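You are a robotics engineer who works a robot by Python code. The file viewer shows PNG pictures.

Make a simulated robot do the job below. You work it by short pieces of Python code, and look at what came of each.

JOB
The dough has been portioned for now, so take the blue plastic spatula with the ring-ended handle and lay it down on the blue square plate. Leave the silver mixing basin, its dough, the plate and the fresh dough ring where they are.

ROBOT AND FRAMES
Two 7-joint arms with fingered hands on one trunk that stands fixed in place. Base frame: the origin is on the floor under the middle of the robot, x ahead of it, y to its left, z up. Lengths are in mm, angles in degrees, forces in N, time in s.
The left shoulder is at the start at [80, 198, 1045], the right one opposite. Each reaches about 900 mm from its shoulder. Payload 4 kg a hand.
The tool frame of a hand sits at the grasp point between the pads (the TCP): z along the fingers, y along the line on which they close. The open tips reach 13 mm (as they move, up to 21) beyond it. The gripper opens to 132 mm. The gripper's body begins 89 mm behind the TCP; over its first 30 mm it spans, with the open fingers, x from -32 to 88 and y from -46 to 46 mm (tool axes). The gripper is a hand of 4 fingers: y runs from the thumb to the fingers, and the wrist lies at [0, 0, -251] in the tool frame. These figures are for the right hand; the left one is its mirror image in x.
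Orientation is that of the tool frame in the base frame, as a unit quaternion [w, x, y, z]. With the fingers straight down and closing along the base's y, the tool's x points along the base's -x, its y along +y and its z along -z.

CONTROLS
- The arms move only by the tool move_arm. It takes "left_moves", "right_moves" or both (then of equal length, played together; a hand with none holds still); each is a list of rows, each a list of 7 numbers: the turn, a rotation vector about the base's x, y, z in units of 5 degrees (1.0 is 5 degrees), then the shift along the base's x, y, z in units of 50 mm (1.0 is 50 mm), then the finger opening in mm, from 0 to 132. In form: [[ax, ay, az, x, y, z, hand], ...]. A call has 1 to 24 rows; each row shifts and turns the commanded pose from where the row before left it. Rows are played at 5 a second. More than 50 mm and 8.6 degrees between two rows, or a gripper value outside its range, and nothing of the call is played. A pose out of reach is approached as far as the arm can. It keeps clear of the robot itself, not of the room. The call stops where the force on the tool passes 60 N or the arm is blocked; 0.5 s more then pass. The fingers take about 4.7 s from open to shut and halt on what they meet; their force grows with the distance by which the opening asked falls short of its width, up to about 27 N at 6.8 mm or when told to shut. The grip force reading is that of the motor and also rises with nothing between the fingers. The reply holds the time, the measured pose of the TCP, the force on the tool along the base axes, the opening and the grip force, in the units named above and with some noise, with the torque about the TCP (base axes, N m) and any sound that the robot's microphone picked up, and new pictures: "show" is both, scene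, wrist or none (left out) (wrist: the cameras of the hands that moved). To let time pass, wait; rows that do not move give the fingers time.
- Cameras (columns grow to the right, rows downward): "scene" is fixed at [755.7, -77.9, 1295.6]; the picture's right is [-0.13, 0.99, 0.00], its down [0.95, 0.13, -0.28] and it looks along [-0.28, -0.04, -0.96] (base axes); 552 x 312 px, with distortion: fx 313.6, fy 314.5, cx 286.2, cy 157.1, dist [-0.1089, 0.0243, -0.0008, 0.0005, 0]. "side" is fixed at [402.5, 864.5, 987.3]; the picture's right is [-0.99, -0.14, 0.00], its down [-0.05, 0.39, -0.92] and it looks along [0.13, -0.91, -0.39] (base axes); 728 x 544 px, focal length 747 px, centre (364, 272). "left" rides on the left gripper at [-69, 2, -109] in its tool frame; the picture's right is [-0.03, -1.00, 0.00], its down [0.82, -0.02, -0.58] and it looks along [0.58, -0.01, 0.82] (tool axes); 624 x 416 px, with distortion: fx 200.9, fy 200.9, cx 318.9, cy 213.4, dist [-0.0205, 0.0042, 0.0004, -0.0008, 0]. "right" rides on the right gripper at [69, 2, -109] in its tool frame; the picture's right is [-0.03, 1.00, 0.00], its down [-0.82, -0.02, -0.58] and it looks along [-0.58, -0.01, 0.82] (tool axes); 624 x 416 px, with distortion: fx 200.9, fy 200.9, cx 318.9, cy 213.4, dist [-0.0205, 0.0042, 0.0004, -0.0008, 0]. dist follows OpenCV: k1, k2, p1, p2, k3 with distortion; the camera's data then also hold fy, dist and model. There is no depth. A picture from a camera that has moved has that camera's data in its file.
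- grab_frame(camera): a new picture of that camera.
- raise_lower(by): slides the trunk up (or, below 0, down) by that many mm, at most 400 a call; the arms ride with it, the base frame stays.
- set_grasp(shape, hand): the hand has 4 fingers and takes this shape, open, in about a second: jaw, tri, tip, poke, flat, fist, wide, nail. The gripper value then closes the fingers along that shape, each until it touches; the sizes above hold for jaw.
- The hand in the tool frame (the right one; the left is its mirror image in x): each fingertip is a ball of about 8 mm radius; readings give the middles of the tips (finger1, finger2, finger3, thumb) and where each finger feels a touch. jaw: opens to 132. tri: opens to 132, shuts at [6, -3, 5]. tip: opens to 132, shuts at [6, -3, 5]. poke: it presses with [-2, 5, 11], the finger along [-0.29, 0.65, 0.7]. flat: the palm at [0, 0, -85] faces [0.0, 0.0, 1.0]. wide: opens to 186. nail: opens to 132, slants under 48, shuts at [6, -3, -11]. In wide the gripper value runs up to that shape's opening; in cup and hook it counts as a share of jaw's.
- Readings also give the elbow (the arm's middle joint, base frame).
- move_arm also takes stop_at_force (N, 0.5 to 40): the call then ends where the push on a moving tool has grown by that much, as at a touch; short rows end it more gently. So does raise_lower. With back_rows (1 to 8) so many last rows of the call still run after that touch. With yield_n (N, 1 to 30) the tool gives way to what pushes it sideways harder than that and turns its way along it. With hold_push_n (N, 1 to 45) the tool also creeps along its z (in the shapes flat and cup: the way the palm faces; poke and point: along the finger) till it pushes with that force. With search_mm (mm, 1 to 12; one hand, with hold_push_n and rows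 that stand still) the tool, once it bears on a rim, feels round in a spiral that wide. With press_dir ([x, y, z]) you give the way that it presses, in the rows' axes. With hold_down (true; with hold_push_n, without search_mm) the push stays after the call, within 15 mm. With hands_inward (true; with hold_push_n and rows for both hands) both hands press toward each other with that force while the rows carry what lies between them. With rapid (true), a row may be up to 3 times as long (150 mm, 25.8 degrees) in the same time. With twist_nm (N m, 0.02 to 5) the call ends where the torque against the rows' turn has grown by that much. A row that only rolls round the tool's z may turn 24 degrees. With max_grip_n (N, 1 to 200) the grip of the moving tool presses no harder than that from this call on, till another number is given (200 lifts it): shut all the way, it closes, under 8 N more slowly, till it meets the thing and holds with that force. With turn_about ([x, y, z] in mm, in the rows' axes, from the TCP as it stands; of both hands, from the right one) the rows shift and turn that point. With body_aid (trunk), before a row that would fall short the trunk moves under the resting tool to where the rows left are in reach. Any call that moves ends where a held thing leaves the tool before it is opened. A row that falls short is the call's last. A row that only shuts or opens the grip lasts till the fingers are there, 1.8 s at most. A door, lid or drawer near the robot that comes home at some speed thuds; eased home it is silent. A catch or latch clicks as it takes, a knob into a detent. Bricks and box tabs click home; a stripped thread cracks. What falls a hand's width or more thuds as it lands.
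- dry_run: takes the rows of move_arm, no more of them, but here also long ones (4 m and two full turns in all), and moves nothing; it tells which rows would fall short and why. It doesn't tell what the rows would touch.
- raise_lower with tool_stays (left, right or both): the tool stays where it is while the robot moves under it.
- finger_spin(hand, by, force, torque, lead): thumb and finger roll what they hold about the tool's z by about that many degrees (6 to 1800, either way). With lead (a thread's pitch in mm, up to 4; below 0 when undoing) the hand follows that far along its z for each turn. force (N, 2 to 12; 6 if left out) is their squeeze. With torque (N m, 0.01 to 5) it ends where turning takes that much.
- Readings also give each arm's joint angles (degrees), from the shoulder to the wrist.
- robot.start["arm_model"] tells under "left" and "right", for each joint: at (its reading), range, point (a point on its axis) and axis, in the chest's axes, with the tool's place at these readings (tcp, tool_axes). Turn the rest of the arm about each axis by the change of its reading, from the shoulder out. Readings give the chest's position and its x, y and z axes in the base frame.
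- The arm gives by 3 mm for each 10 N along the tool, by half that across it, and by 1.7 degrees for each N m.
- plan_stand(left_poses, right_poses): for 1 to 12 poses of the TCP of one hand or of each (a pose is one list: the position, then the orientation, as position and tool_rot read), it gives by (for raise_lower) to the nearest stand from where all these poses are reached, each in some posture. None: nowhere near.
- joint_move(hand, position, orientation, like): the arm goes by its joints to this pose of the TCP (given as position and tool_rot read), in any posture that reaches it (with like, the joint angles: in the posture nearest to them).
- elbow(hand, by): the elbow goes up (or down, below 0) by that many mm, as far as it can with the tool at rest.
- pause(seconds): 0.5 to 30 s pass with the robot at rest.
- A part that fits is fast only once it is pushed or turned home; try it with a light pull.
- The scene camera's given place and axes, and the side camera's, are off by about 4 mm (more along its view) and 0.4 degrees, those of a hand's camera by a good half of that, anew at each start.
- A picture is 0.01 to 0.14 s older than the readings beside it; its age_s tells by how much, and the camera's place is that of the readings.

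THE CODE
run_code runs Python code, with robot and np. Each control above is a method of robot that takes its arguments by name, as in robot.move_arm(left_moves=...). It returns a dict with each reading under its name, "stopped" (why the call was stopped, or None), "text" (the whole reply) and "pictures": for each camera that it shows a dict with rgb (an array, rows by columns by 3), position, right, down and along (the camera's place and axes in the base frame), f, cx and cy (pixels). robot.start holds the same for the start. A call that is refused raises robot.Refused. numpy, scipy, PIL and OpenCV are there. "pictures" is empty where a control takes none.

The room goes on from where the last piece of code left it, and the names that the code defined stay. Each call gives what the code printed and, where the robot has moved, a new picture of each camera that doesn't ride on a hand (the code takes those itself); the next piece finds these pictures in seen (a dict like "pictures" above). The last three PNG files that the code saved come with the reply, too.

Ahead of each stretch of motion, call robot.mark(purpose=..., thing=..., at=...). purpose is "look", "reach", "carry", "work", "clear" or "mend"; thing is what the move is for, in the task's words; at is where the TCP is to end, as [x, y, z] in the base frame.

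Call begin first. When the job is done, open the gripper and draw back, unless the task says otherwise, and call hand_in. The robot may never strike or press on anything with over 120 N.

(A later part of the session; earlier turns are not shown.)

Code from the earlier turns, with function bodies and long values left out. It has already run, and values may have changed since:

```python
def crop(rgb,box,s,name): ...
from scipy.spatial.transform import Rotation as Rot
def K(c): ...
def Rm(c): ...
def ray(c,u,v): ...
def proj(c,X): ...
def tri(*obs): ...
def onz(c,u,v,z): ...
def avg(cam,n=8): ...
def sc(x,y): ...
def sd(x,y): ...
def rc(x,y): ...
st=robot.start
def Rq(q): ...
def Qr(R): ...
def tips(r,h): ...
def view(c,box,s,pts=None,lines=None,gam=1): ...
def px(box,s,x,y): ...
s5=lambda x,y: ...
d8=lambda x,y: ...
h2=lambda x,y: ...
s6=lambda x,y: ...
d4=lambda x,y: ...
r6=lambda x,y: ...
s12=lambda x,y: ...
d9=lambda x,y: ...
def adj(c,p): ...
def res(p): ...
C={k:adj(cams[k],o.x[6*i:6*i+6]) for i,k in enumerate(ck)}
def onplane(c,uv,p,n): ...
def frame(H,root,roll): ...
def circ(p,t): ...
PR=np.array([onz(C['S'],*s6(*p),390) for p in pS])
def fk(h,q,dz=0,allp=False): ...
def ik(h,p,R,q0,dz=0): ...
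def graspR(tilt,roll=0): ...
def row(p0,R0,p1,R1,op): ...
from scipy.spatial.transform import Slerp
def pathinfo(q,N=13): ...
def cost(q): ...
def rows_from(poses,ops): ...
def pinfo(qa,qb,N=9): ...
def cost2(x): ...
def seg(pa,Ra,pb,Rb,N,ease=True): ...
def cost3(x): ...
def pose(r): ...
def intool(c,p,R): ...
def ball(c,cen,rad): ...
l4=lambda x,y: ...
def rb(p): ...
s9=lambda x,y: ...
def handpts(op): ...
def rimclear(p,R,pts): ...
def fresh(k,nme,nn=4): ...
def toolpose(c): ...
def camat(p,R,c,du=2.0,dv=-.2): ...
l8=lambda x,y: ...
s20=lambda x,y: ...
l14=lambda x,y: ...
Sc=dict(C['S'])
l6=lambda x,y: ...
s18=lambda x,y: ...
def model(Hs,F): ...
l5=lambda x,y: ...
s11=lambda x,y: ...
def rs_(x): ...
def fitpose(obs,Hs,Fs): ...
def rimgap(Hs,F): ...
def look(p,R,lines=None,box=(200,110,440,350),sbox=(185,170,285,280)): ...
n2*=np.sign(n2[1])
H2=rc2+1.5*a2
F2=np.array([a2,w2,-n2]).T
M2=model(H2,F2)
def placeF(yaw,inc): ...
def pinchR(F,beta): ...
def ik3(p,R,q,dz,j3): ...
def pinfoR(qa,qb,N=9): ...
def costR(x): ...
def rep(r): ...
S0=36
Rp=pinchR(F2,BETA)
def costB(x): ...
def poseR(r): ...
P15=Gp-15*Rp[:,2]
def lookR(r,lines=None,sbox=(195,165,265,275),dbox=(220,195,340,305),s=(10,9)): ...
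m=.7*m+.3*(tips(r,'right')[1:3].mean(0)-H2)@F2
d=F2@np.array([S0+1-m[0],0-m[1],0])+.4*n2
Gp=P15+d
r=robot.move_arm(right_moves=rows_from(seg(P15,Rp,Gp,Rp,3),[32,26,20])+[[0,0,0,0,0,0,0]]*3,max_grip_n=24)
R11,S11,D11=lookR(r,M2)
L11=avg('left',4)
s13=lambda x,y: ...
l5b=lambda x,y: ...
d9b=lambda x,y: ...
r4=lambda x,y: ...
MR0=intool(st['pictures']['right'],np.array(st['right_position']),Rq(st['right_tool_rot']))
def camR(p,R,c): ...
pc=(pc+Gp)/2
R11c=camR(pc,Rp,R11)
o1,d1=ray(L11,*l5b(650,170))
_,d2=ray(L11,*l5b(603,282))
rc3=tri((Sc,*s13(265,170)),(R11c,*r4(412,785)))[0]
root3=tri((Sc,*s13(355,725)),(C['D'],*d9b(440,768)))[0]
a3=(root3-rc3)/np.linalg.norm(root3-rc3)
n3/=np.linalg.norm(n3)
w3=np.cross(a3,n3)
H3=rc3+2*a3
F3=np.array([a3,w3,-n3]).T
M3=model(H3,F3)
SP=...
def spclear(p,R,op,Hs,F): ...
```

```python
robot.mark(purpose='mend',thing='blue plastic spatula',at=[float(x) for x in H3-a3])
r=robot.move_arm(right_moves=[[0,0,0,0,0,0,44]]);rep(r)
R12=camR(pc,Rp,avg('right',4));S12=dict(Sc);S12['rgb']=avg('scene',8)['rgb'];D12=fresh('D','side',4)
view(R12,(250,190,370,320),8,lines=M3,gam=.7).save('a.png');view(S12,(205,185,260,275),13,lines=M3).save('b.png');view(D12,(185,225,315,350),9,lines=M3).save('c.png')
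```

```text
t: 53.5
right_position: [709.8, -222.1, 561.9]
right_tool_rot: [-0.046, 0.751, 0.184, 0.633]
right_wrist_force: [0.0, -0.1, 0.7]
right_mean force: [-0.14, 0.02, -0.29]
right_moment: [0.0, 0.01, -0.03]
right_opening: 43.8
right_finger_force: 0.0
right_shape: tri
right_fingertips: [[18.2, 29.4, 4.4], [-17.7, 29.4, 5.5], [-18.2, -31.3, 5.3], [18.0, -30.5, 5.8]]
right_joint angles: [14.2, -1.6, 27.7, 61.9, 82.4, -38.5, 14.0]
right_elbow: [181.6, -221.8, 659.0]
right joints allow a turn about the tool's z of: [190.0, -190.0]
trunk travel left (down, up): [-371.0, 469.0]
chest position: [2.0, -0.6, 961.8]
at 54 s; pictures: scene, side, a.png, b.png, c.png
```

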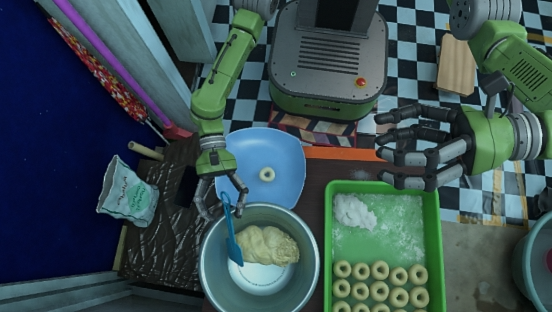

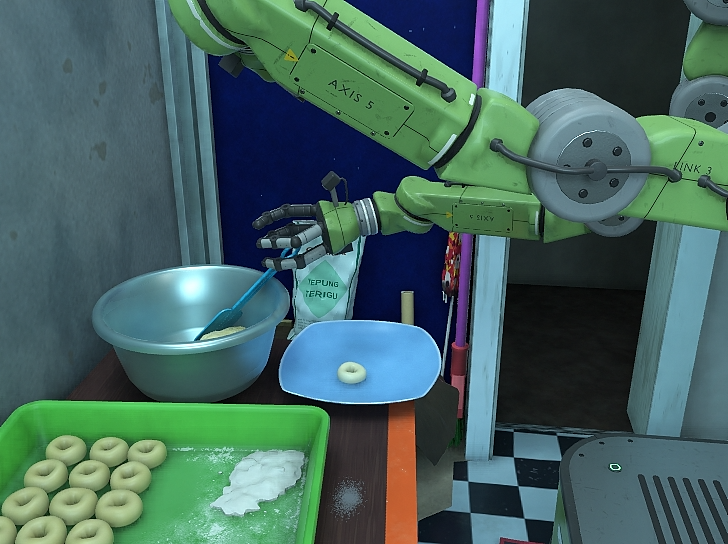

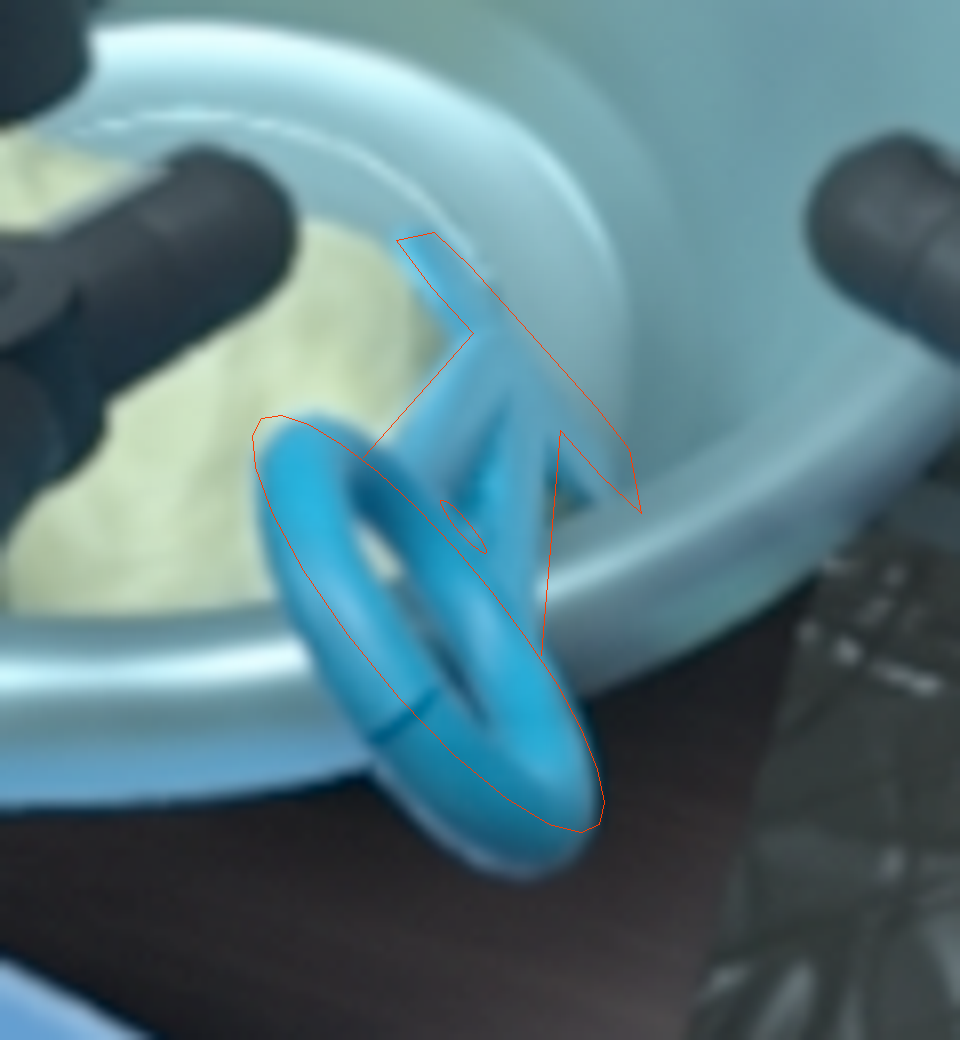

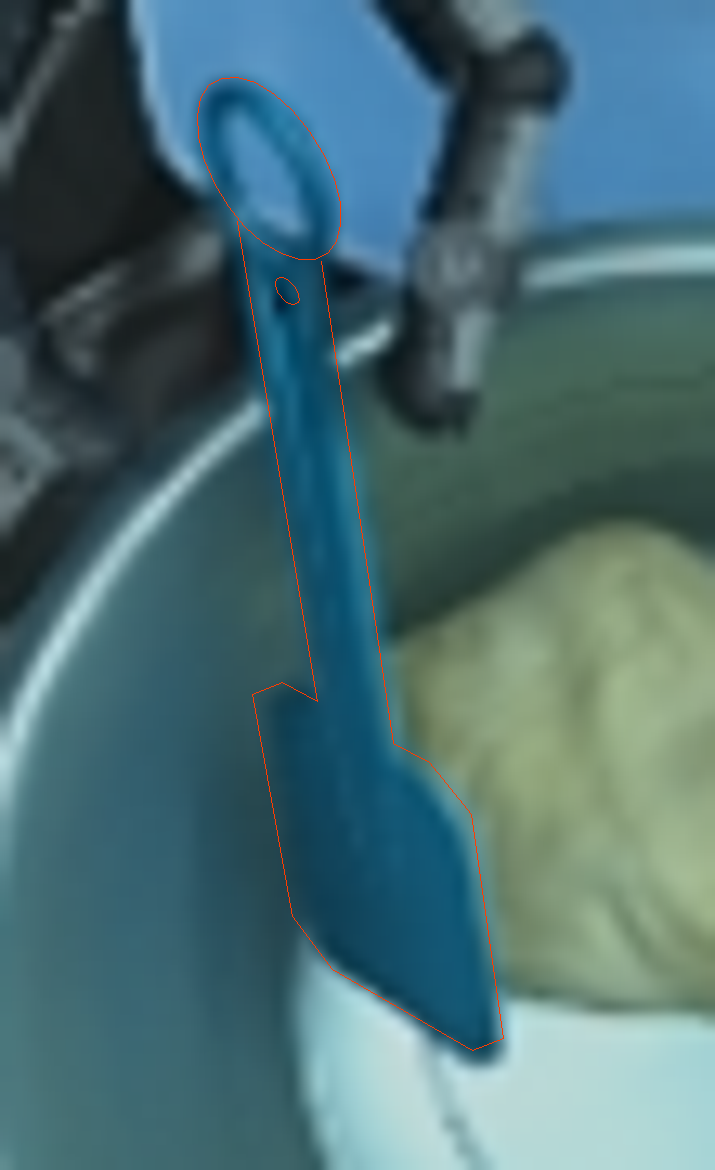

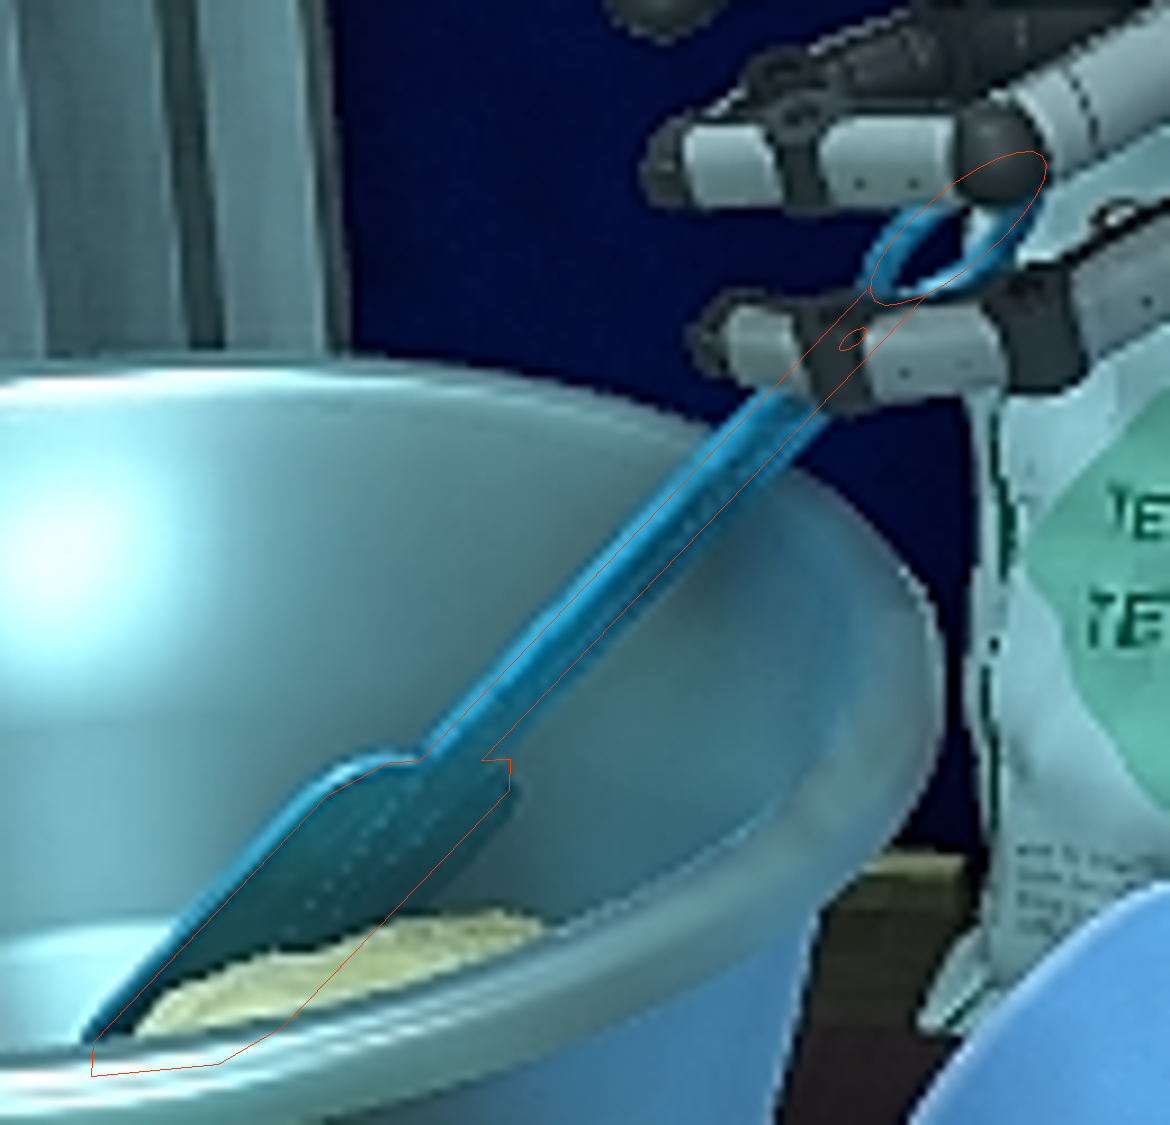

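```python
F4=F3@Rot.from_euler('x',5,degrees=True).as_matrix();H4=H3+2*a3;M4=model(H4,F4)
Rk=pinchR(F4,0);Gk=H4+(5-5)*a3
sl=Slerp([0,1],Rot.from_matrix([Rp,Rk]));h0=Rp.T@(H4-pc);h1=Rk.T@(H4-Gk)
sg=[]
for t in(0,.05,.14,.26,.39,.52,.65,.77,.88,.96,1):
    R_=sl(t).as_matrix();sg.append((H4-R_@(h0*(1-t)+h1*t),R_))
ops=[44]*5+[40,36,32,28,24]
print([spclear(*x,op,H4,F4)[0] for x,op in zip(sg[1:],ops)],[float(rimclear(*x,handpts(op))[0]) for x,op in zip(sg[1:],ops)])
rw=rows_from(sg,ops);t=robot.dry_run(right_moves=rw+[row(Gk,Rk,Gk+[-10,0,210],Rk,0)])['text'];print(t);assert t.startswith('every')
assert min(spclear(*x,op,H4,F4)[0] for x,op in zip(sg[1:],ops))>4
robot.mark(purpose='reach',thing='blue plastic spatula',at=[float(x) for x in Gk])
r=robot.move_arm(right_moves=rw);rep(r);print(Gk)
def look2(r,lines=None,rbox=(220,90,420,290),sbox=(200,175,260,275),dbox=(185,195,335,350)):
    p,R=poseR(r);T=tips(r,'right');Rc_=camR(p,R,avg('right',3));S_=dict(Sc);S_['rgb']=avg('scene',6)['rgb'];D_=fresh('D','side',4)
    view(Rc_,rbox,5,pts=T,lines=lines,gam=.7).save('a.png');view(S_,sbox,10,pts=T,lines=lines,gam=.7).save('b.png');view(D_,dbox,7,pts=T,lines=lines,gam=.7).save('c.png');return Rc_,S_,D_
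R13,S13,D13=look2(r,M4)
```

```text
[12.9, 10.7, 8.8, 9.5, 12.2, 13.7, 13.2, 11.8, 10.4, 8.8] [32.1, 27.9, 22.4, 17.4, 15.2, 17.4, 22.0, 27.6, 32.2, 34.7]
every row is in reach
right fingertips at the last pose, as now bent (base frame): [[692.0, -231.0, 775.0], [680.0, -261.0, 759.0], [640.0, -228.0, 728.0], [653.0, -198.0, 743.0]]
t: 56.0
right_position: [672.1, -228.2, 547.1]
right_tool_rot: [0.124, 0.809, 0.461, 0.343]
right_wrist_force: [-0.7, 0.0, -0.6]
right_moment: [0.0, 0.0, 0.0]
right_opening: 23.3
right_finger_force: 0.0
right_shape: tri
right_fingertips: [[18.2, 18.8, 5.2], [-18.7, 19.1, 4.7], [-17.8, -18.8, 5.4], [18.7, -19.1, 4.6]]
right_joint angles: [8.2, -6.7, 49.4, 60.7, 34.2, -73.5, 41.2]
right_elbow: [197.9, -214.6, 697.5]
right joints allow a turn about the tool's z of: [130.0, -210.0]
trunk travel left (down, up): [-371.0, 469.0]
chest position: [2.6, -0.5, 961.7]
[ 672.897 -229.285  545.438]
at 56 s; pictures: scene, side, a.png, b.png, c.png
```

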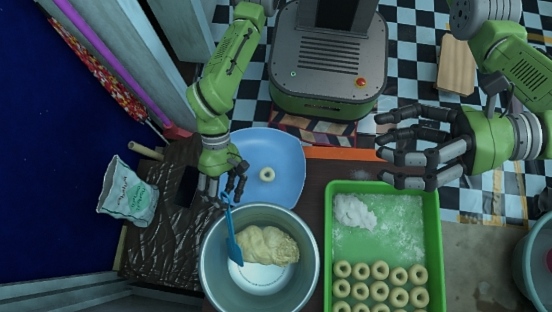

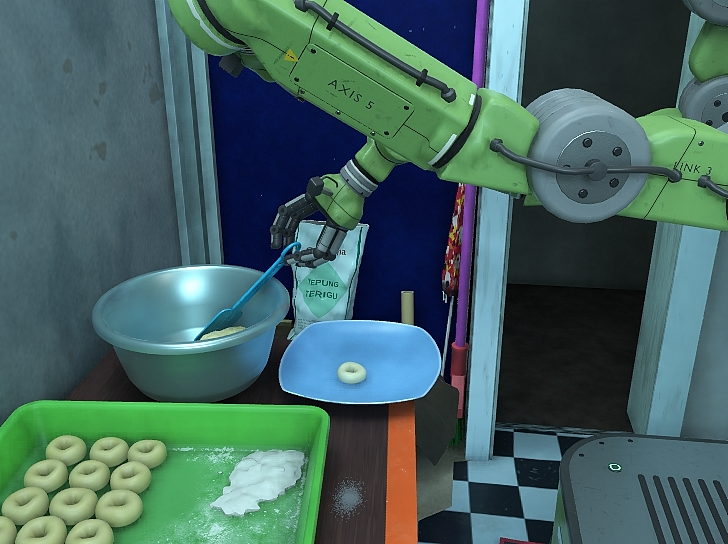

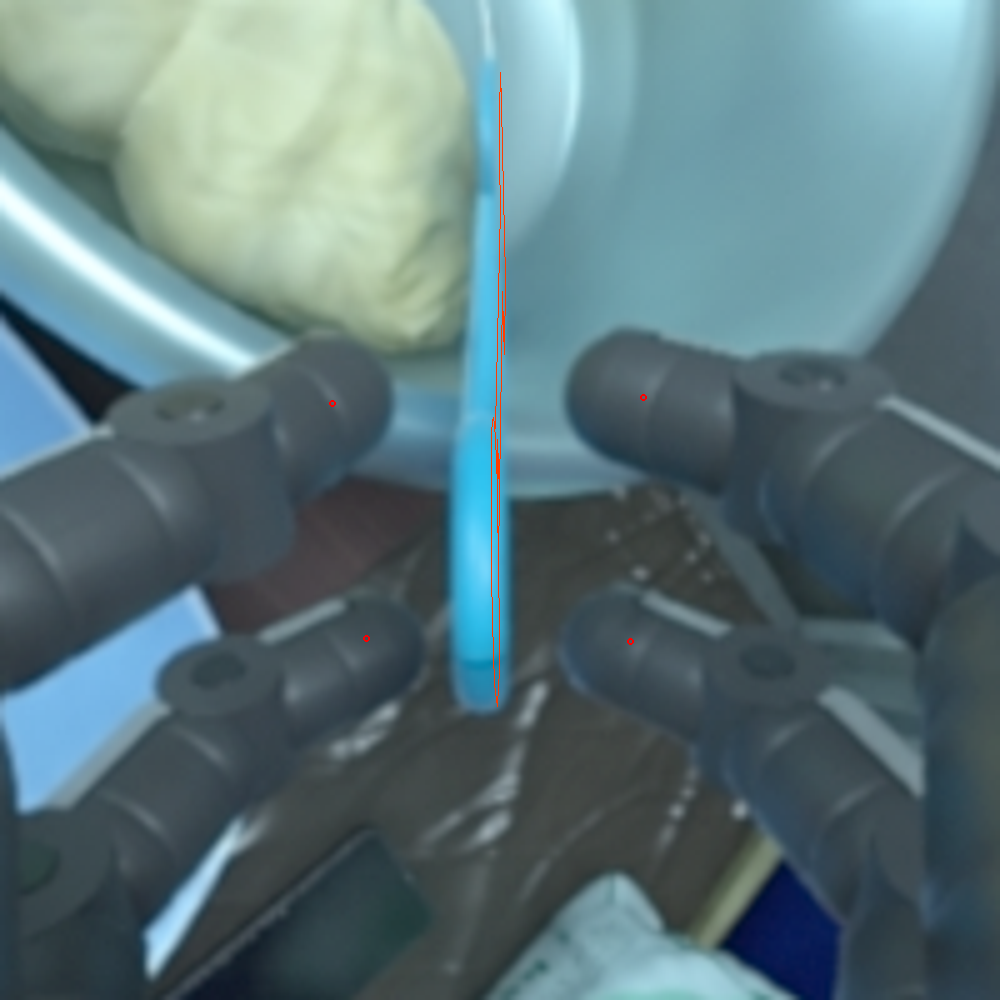

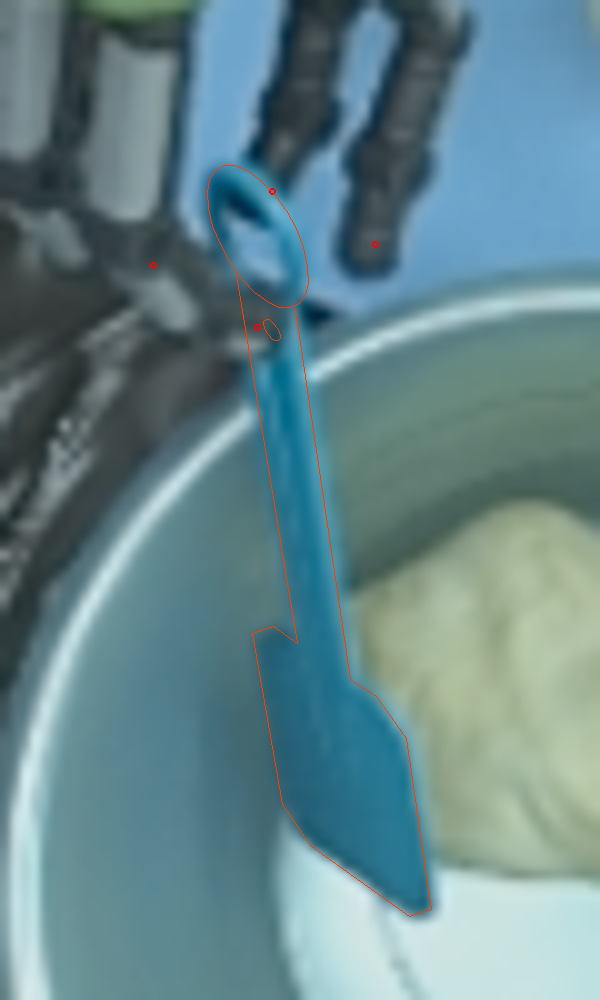

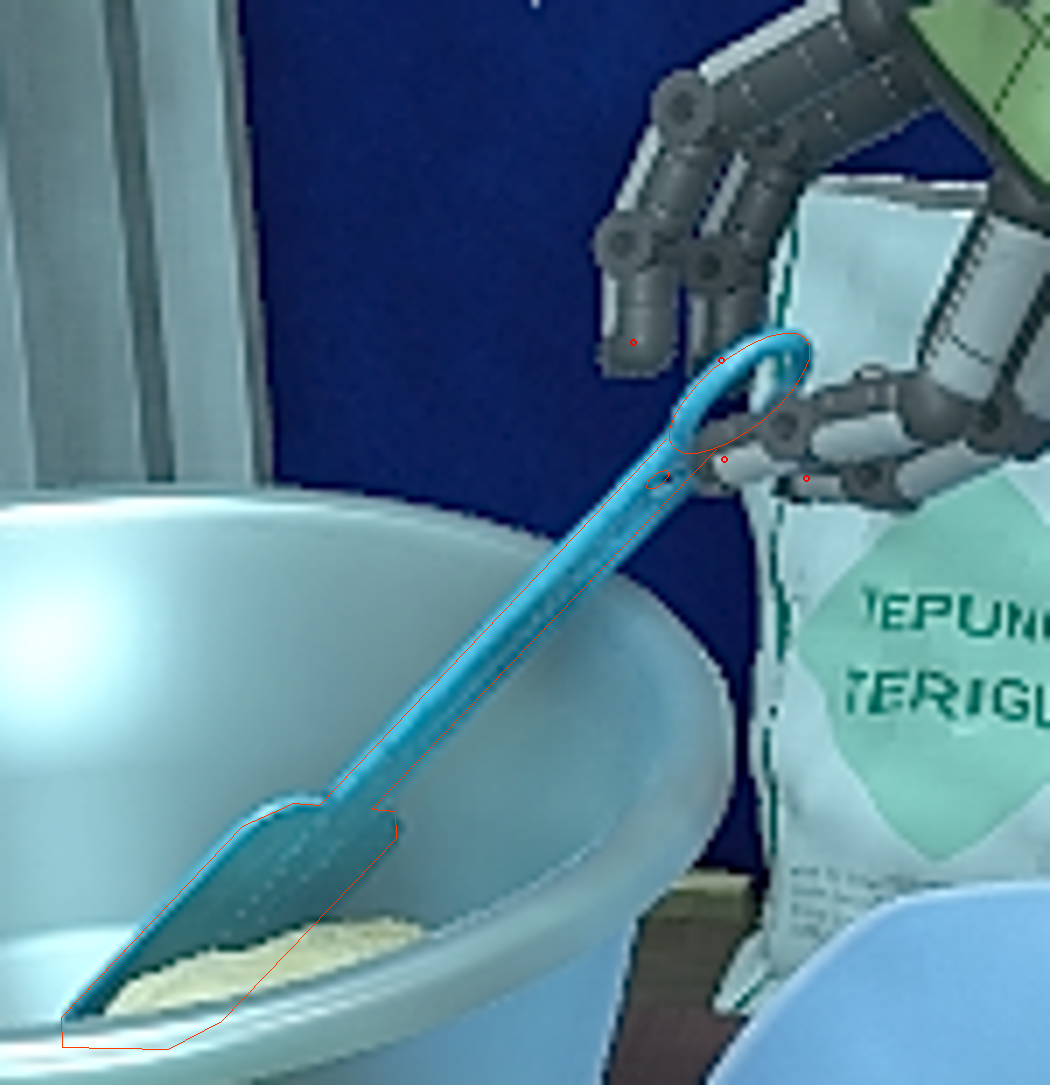

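```python
Gk2=Gk+2*a3
robot.mark(purpose='reach',thing='blue plastic spatula',at=[float(x) for x in Gk2])
r=robot.move_arm(right_moves=[row(Gk,Rk,Gk2,Rk,19)]+[[0,0,0,0,0,0,0]]*2,max_grip_n=7);rep(r)
R14,S14,D14=look2(r,M4)
```

```text
t: 58.0
right_position: [672.8, -229.6, 545.8]
right_tool_rot: [0.125, 0.81, 0.459, 0.344]
right_wrist_force: [0.9, 0.6, -1.2]
right_mean force: [0.48, 0.5, -0.13]
right_moment: [0.02, 0.01, 0.0]
right_opening: 0.0
right_finger_force: 5.2
right_shape: tri
right_fingertips: [[18.0, 6.1, 4.6], [-18.5, 8.2, 5.6], [-18.2, -7.6, 4.9], [19.4, -6.6, 5.4]]
right_touch: [[13.8, 1.9, 4.2], [-14.3, 3.5, 2.8], [-14.8, -2.3, 4.5], [13.8, -2.5, 3.2]]
right_joint angles: [8.2, -6.5, 49.1, 60.5, 34.1, -73.1, 41.1]
right_elbow: [203.9, -215.4, 695.7]
right joints allow a turn about the tool's z of: [130.0, -210.0]
trunk travel left (down, up): [-371.0, 469.0]
chest position: [2.7, -0.5, 961.7]
at 58 s; pictures: scene, side, a.png, b.png, c.png
```

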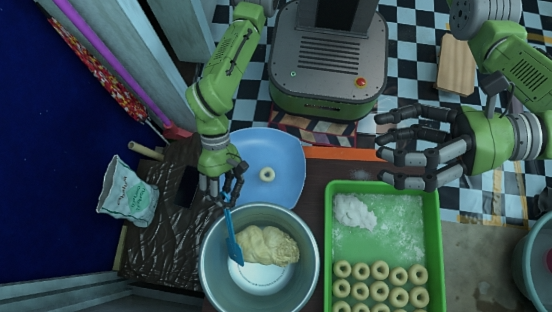

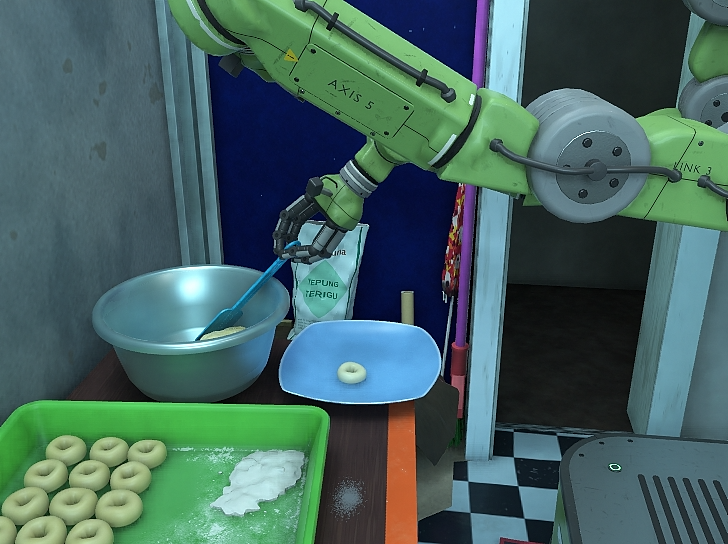

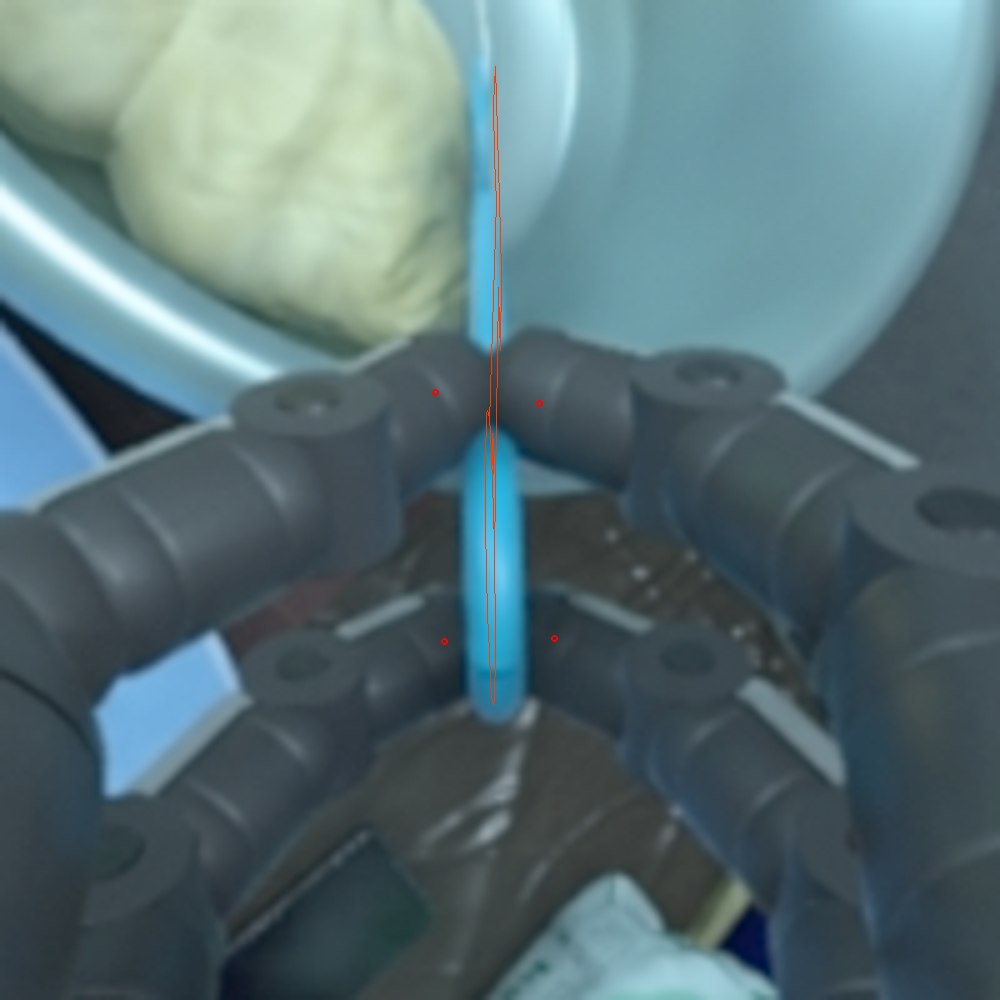

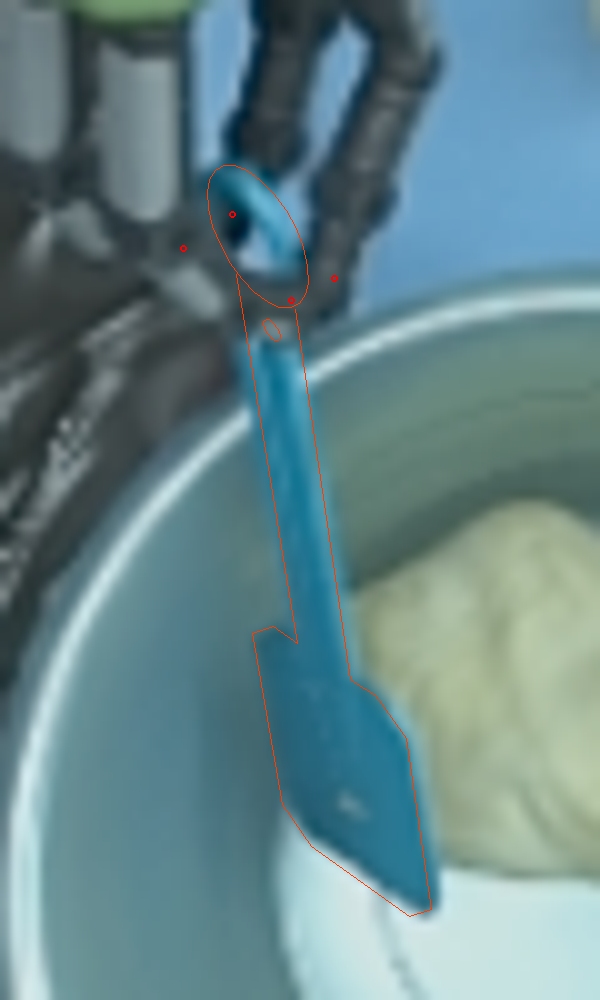

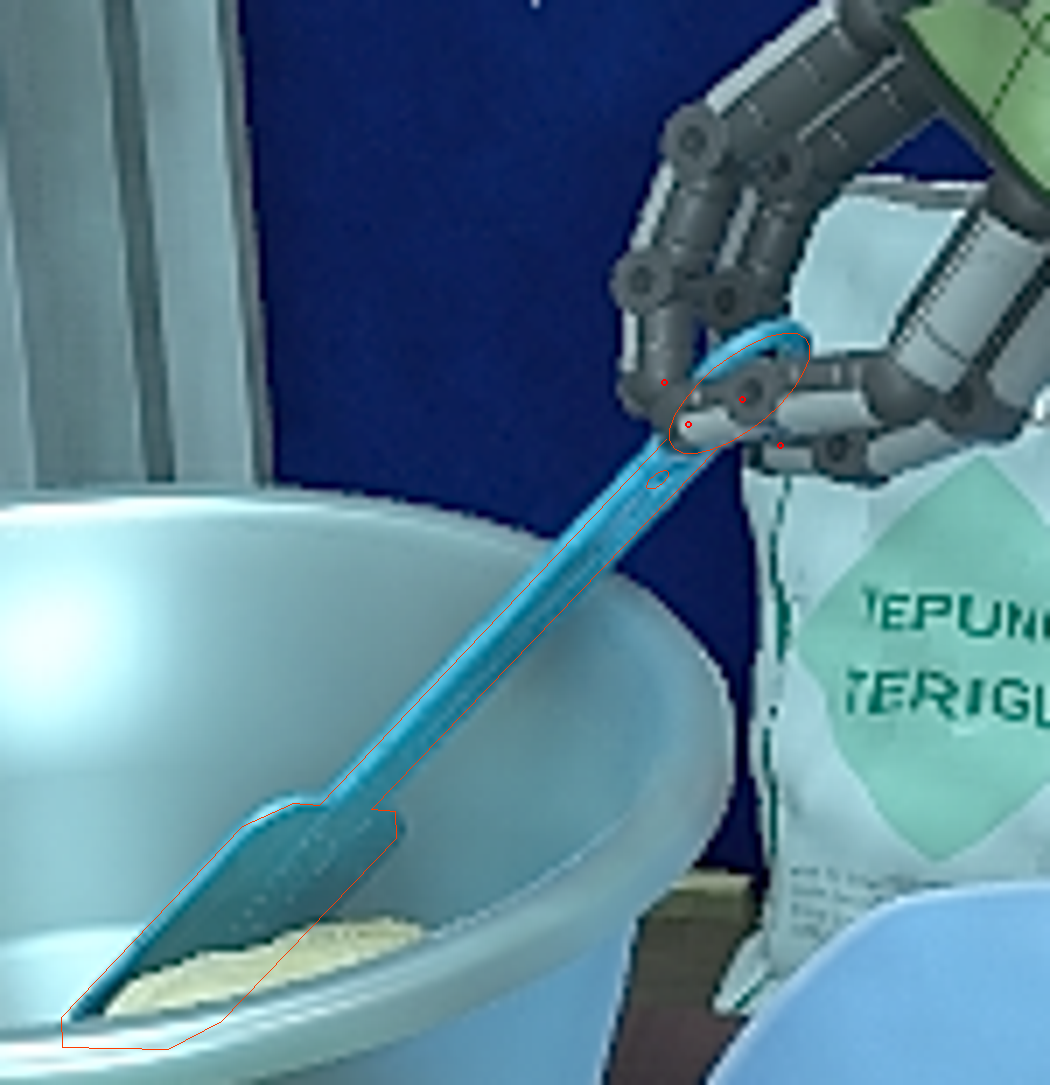

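```python
R5=pinchR(placeF(11,62),0);P5=np.array([712,-222,730.])
sl=Slerp([0,1],Rot.from_matrix([Rk,R5]));print(np.degrees(Rot.from_matrix(R5@Rk.T).magnitude()))
N=17;ts=np.linspace(0,1,N+1);sm=ts*ts*(3-2*ts)
sg=[(Gk2+(P5-Gk2)*u,sl(np.clip(u**1.1,0,1)).as_matrix()) for u in sm]
print(np.array([p_+226*R_[:,2] for p_,R_ in sg])[::3].round())
rw=rows_from(sg,[0]*N);t=robot.dry_run(right_moves=rw)['text'];print(t);assert t.startswith('every')
robot.mark(purpose='carry',thing='blue plastic spatula',at=[425,-263,397])
r=robot.move_arm(right_moves=rw);rep(r)
Hn=P5-2*R5[:,2];Fn=placeF(11,62)
R15,S15,D15=look2(r,model(Hn,Fn),rbox=(220,60,420,290),sbox=(180,175,270,290),dbox=(160,90,330,350))
```

```text
44.12389192640251
[[ 827. -204.  379.]
 [ 827. -203.  392.]
 [ 826. -199.  423.]
 [ 823. -197.  461.]
 [ 819. -198.  498.]
 [ 817. -201.  525.]]
every row is in reach
right fingertips at the last pose, as now bent (base frame): [[716.0, -203.0, 729.0], [725.0, -238.0, 730.0], [712.0, -241.0, 723.0], [706.0, -204.0, 723.0]]
t: 61.9
right_position: [712.6, -221.9, 731.7]
right_tool_rot: [0.152, 0.619, 0.748, 0.184]
right_wrist_force: [-0.8, -0.1, 0.2]
right_moment: [0.01, 0.02, -0.01]
right_opening: 0.0
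right_finger_force: 4.9
right_shape: tri
right_fingertips: [[18.0, 6.1, 4.6], [-18.5, 8.2, 5.6], [-17.9, -6.9, 5.1], [19.2, -5.0, 4.9]]
right_touch: [[14.4, 1.7, 3.4], [-14.5, 3.5, 3.0], [-15.0, -1.9, 4.0], [13.5, -2.7, 3.4]]
right_joint angles: [5.2, 23.9, 58.9, 39.5, 46.8, -117.1, 25.7]
right_elbow: [315.7, -219.3, 823.1]
right joints allow a turn about the tool's z of: [150.0, -210.0]
trunk travel left (down, up): [-371.0, 469.0]
chest position: [3.1, -0.5, 961.7]
at 62 s; pictures: scene, side, a.png, b.png, c.png
```

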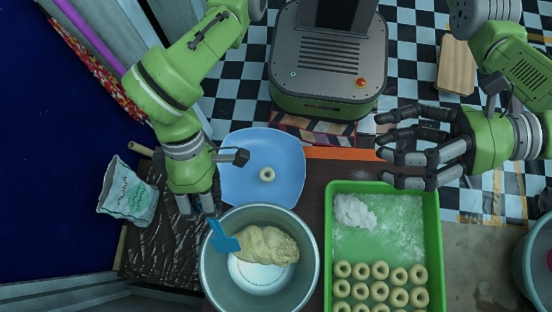

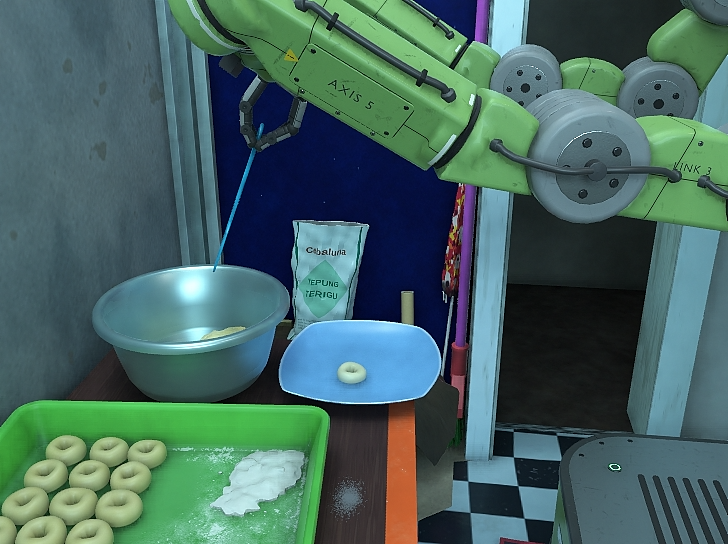

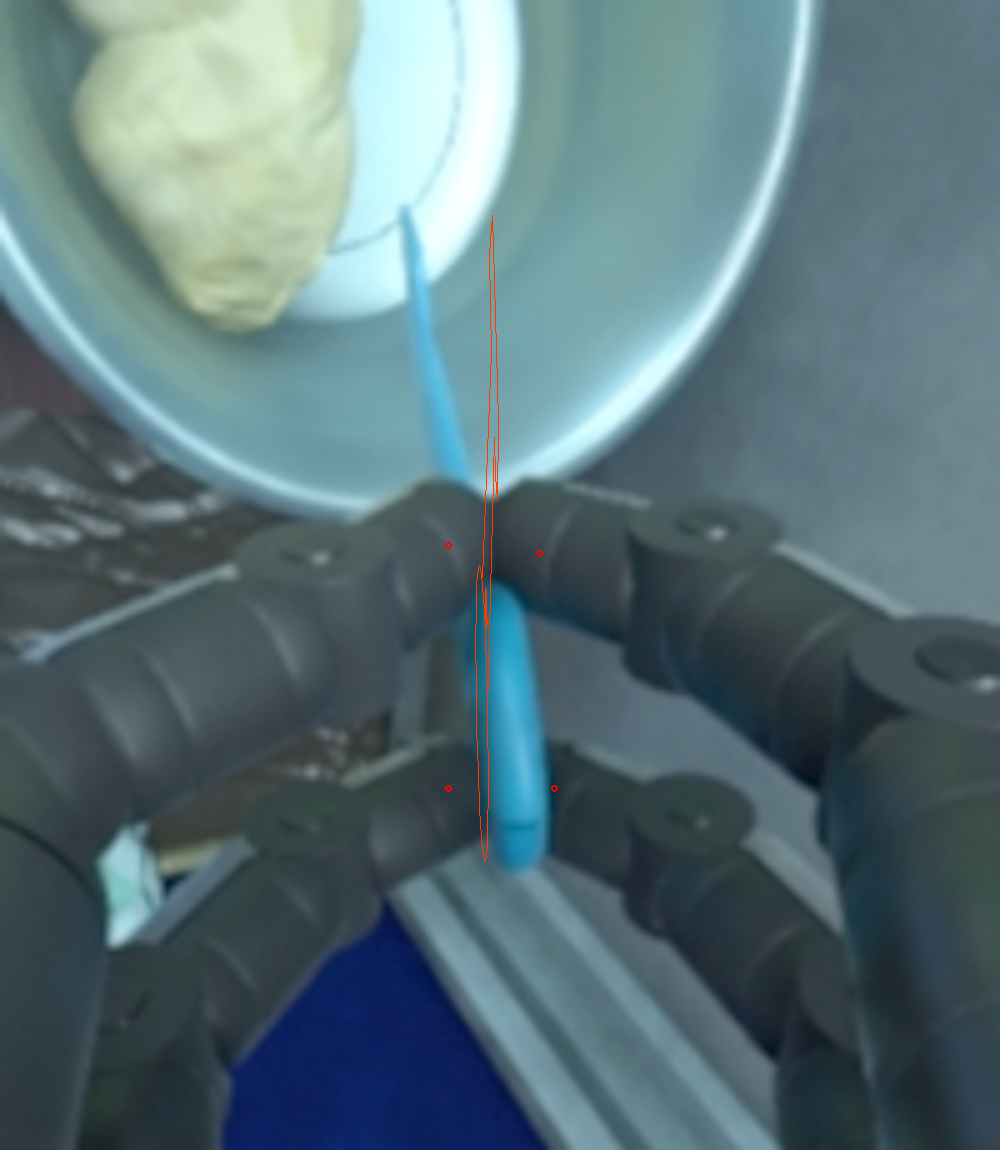

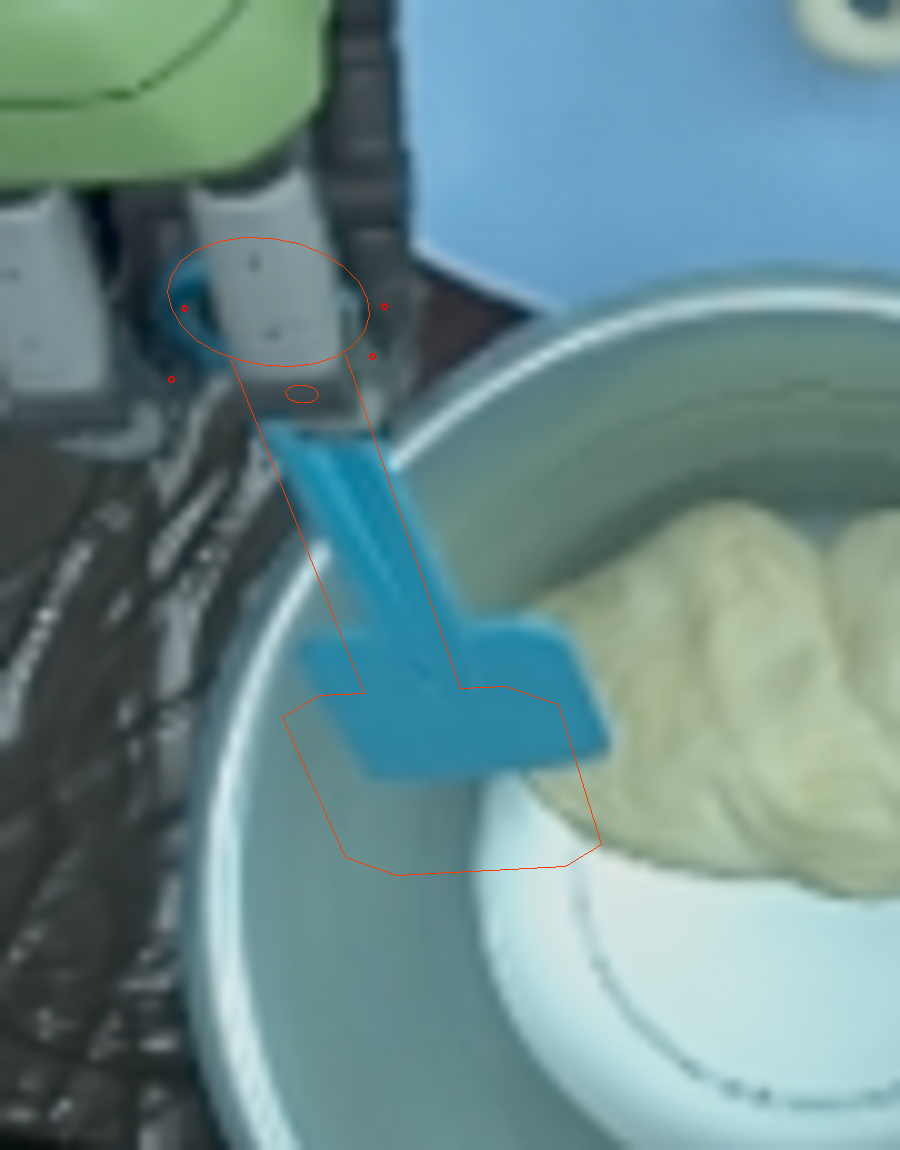

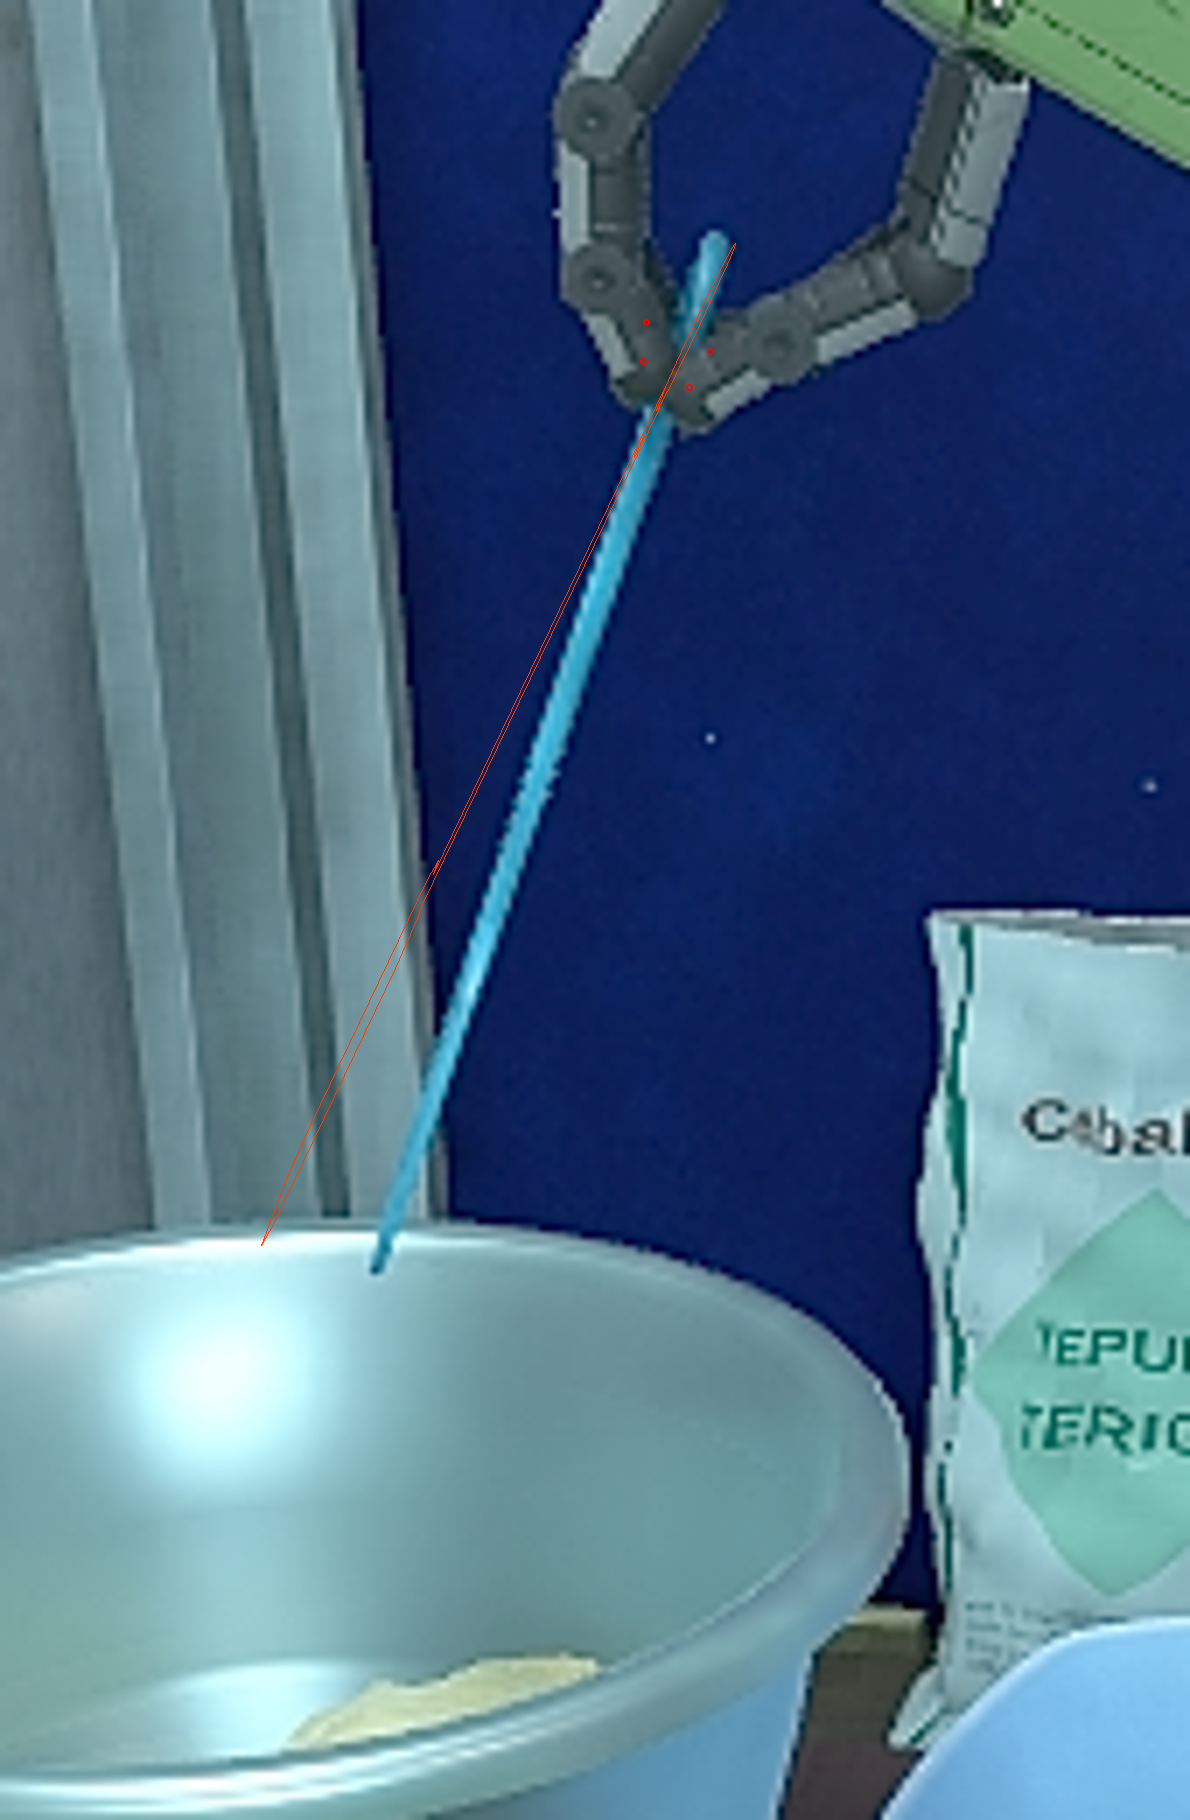

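```python
R6=pinchR(placeF(12,46),0);P6=np.array([512,-244,602.])
sl=Slerp([0,1],Rot.from_matrix([R5,R6]));c1=np.array([590,-232,752.]);c2=np.array([514,-244,735.])
tt2=np.linspace(0,1,200);B=np.array([(1-t)**3*P5+3*t*(1-t)**2*c1+3*t*t*(1-t)*c2+t**3*P6 for t in tt2]);cl=np.r_[0,np.cumsum(np.linalg.norm(np.diff(B,axis=0),axis=1))];cl/=cl[-1]
N=20;ts=np.linspace(0,1,N+1);sm=ts*ts*(3-2*ts)
sg=[(np.array([np.interp(u,cl,B[:,k]) for k in range(3)]),sl(u).as_matrix()) for u in sm]
BL=np.array([[s,ww,0,2] for s in range(134,222,8) for ww in(-30,0,30)],float)
for nme,f in(('stays 69',lambda u:69),('springy',lambda u:69-13*u),('loose',lambda u:90)):
    print(nme,min(rimclear(b+5*R6[:,2],placeF(14,f(u)),BL)[0] for b,u in zip(B[::3],cl[::3])))
rw=rows_from(sg,[0]*N)
R7=pinchR(placeF(12,6),0);P7=np.array([417,-265,395.])
t=robot.dry_run(right_moves=rw+[row(P6,R6,P7,R7,0),row(P7,R7,P7-50*R7[:,2],R7,30)])['text'];print(t);assert t.startswith('every')
robot.mark(purpose='carry',thing='blue plastic spatula',at=[float(x) for x in P7])
r=robot.move_arm(right_moves=rw);rep(r)
R16,S16,D16=look2(r,model(P6-2*R6[:,2],placeF(12,58))+[PR],rbox=(200,40,440,270),sbox=(170,105,310,215),dbox=(265,170,455,410))
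```

```text
stays 69 32.5
springy 31.3
loose 13.5
right hand would fall short: row 21, 22 (row 21: the arm would meet the robot's body; short by 135.0 mm and 24.0 degrees; another posture of the arm reaches the last pose; with body_aid the robot looks for a place from which the rows are in reach)
right fingertips at the last pose, as now bent (base frame): [[370.0, -257.0, 406.0], [378.0, -292.0, 408.0], [377.0, -293.0, 394.0], [369.0, -256.0, 395.0]]
Traceback (most recent call last):
  File "code45", line 12, in <module>
    t=robot.dry_run(right_moves=rw+[row(P6,R6,P7,R7,0),row(P7,R7,P7-50*R7[:,2],R7,30)])['text'];print(t);assert t.startswith('every')
                                                                                                                ~~~~~~~~~~~~^^^^^^^^^
AssertionError
at 62 s; pictures: scene, side
```

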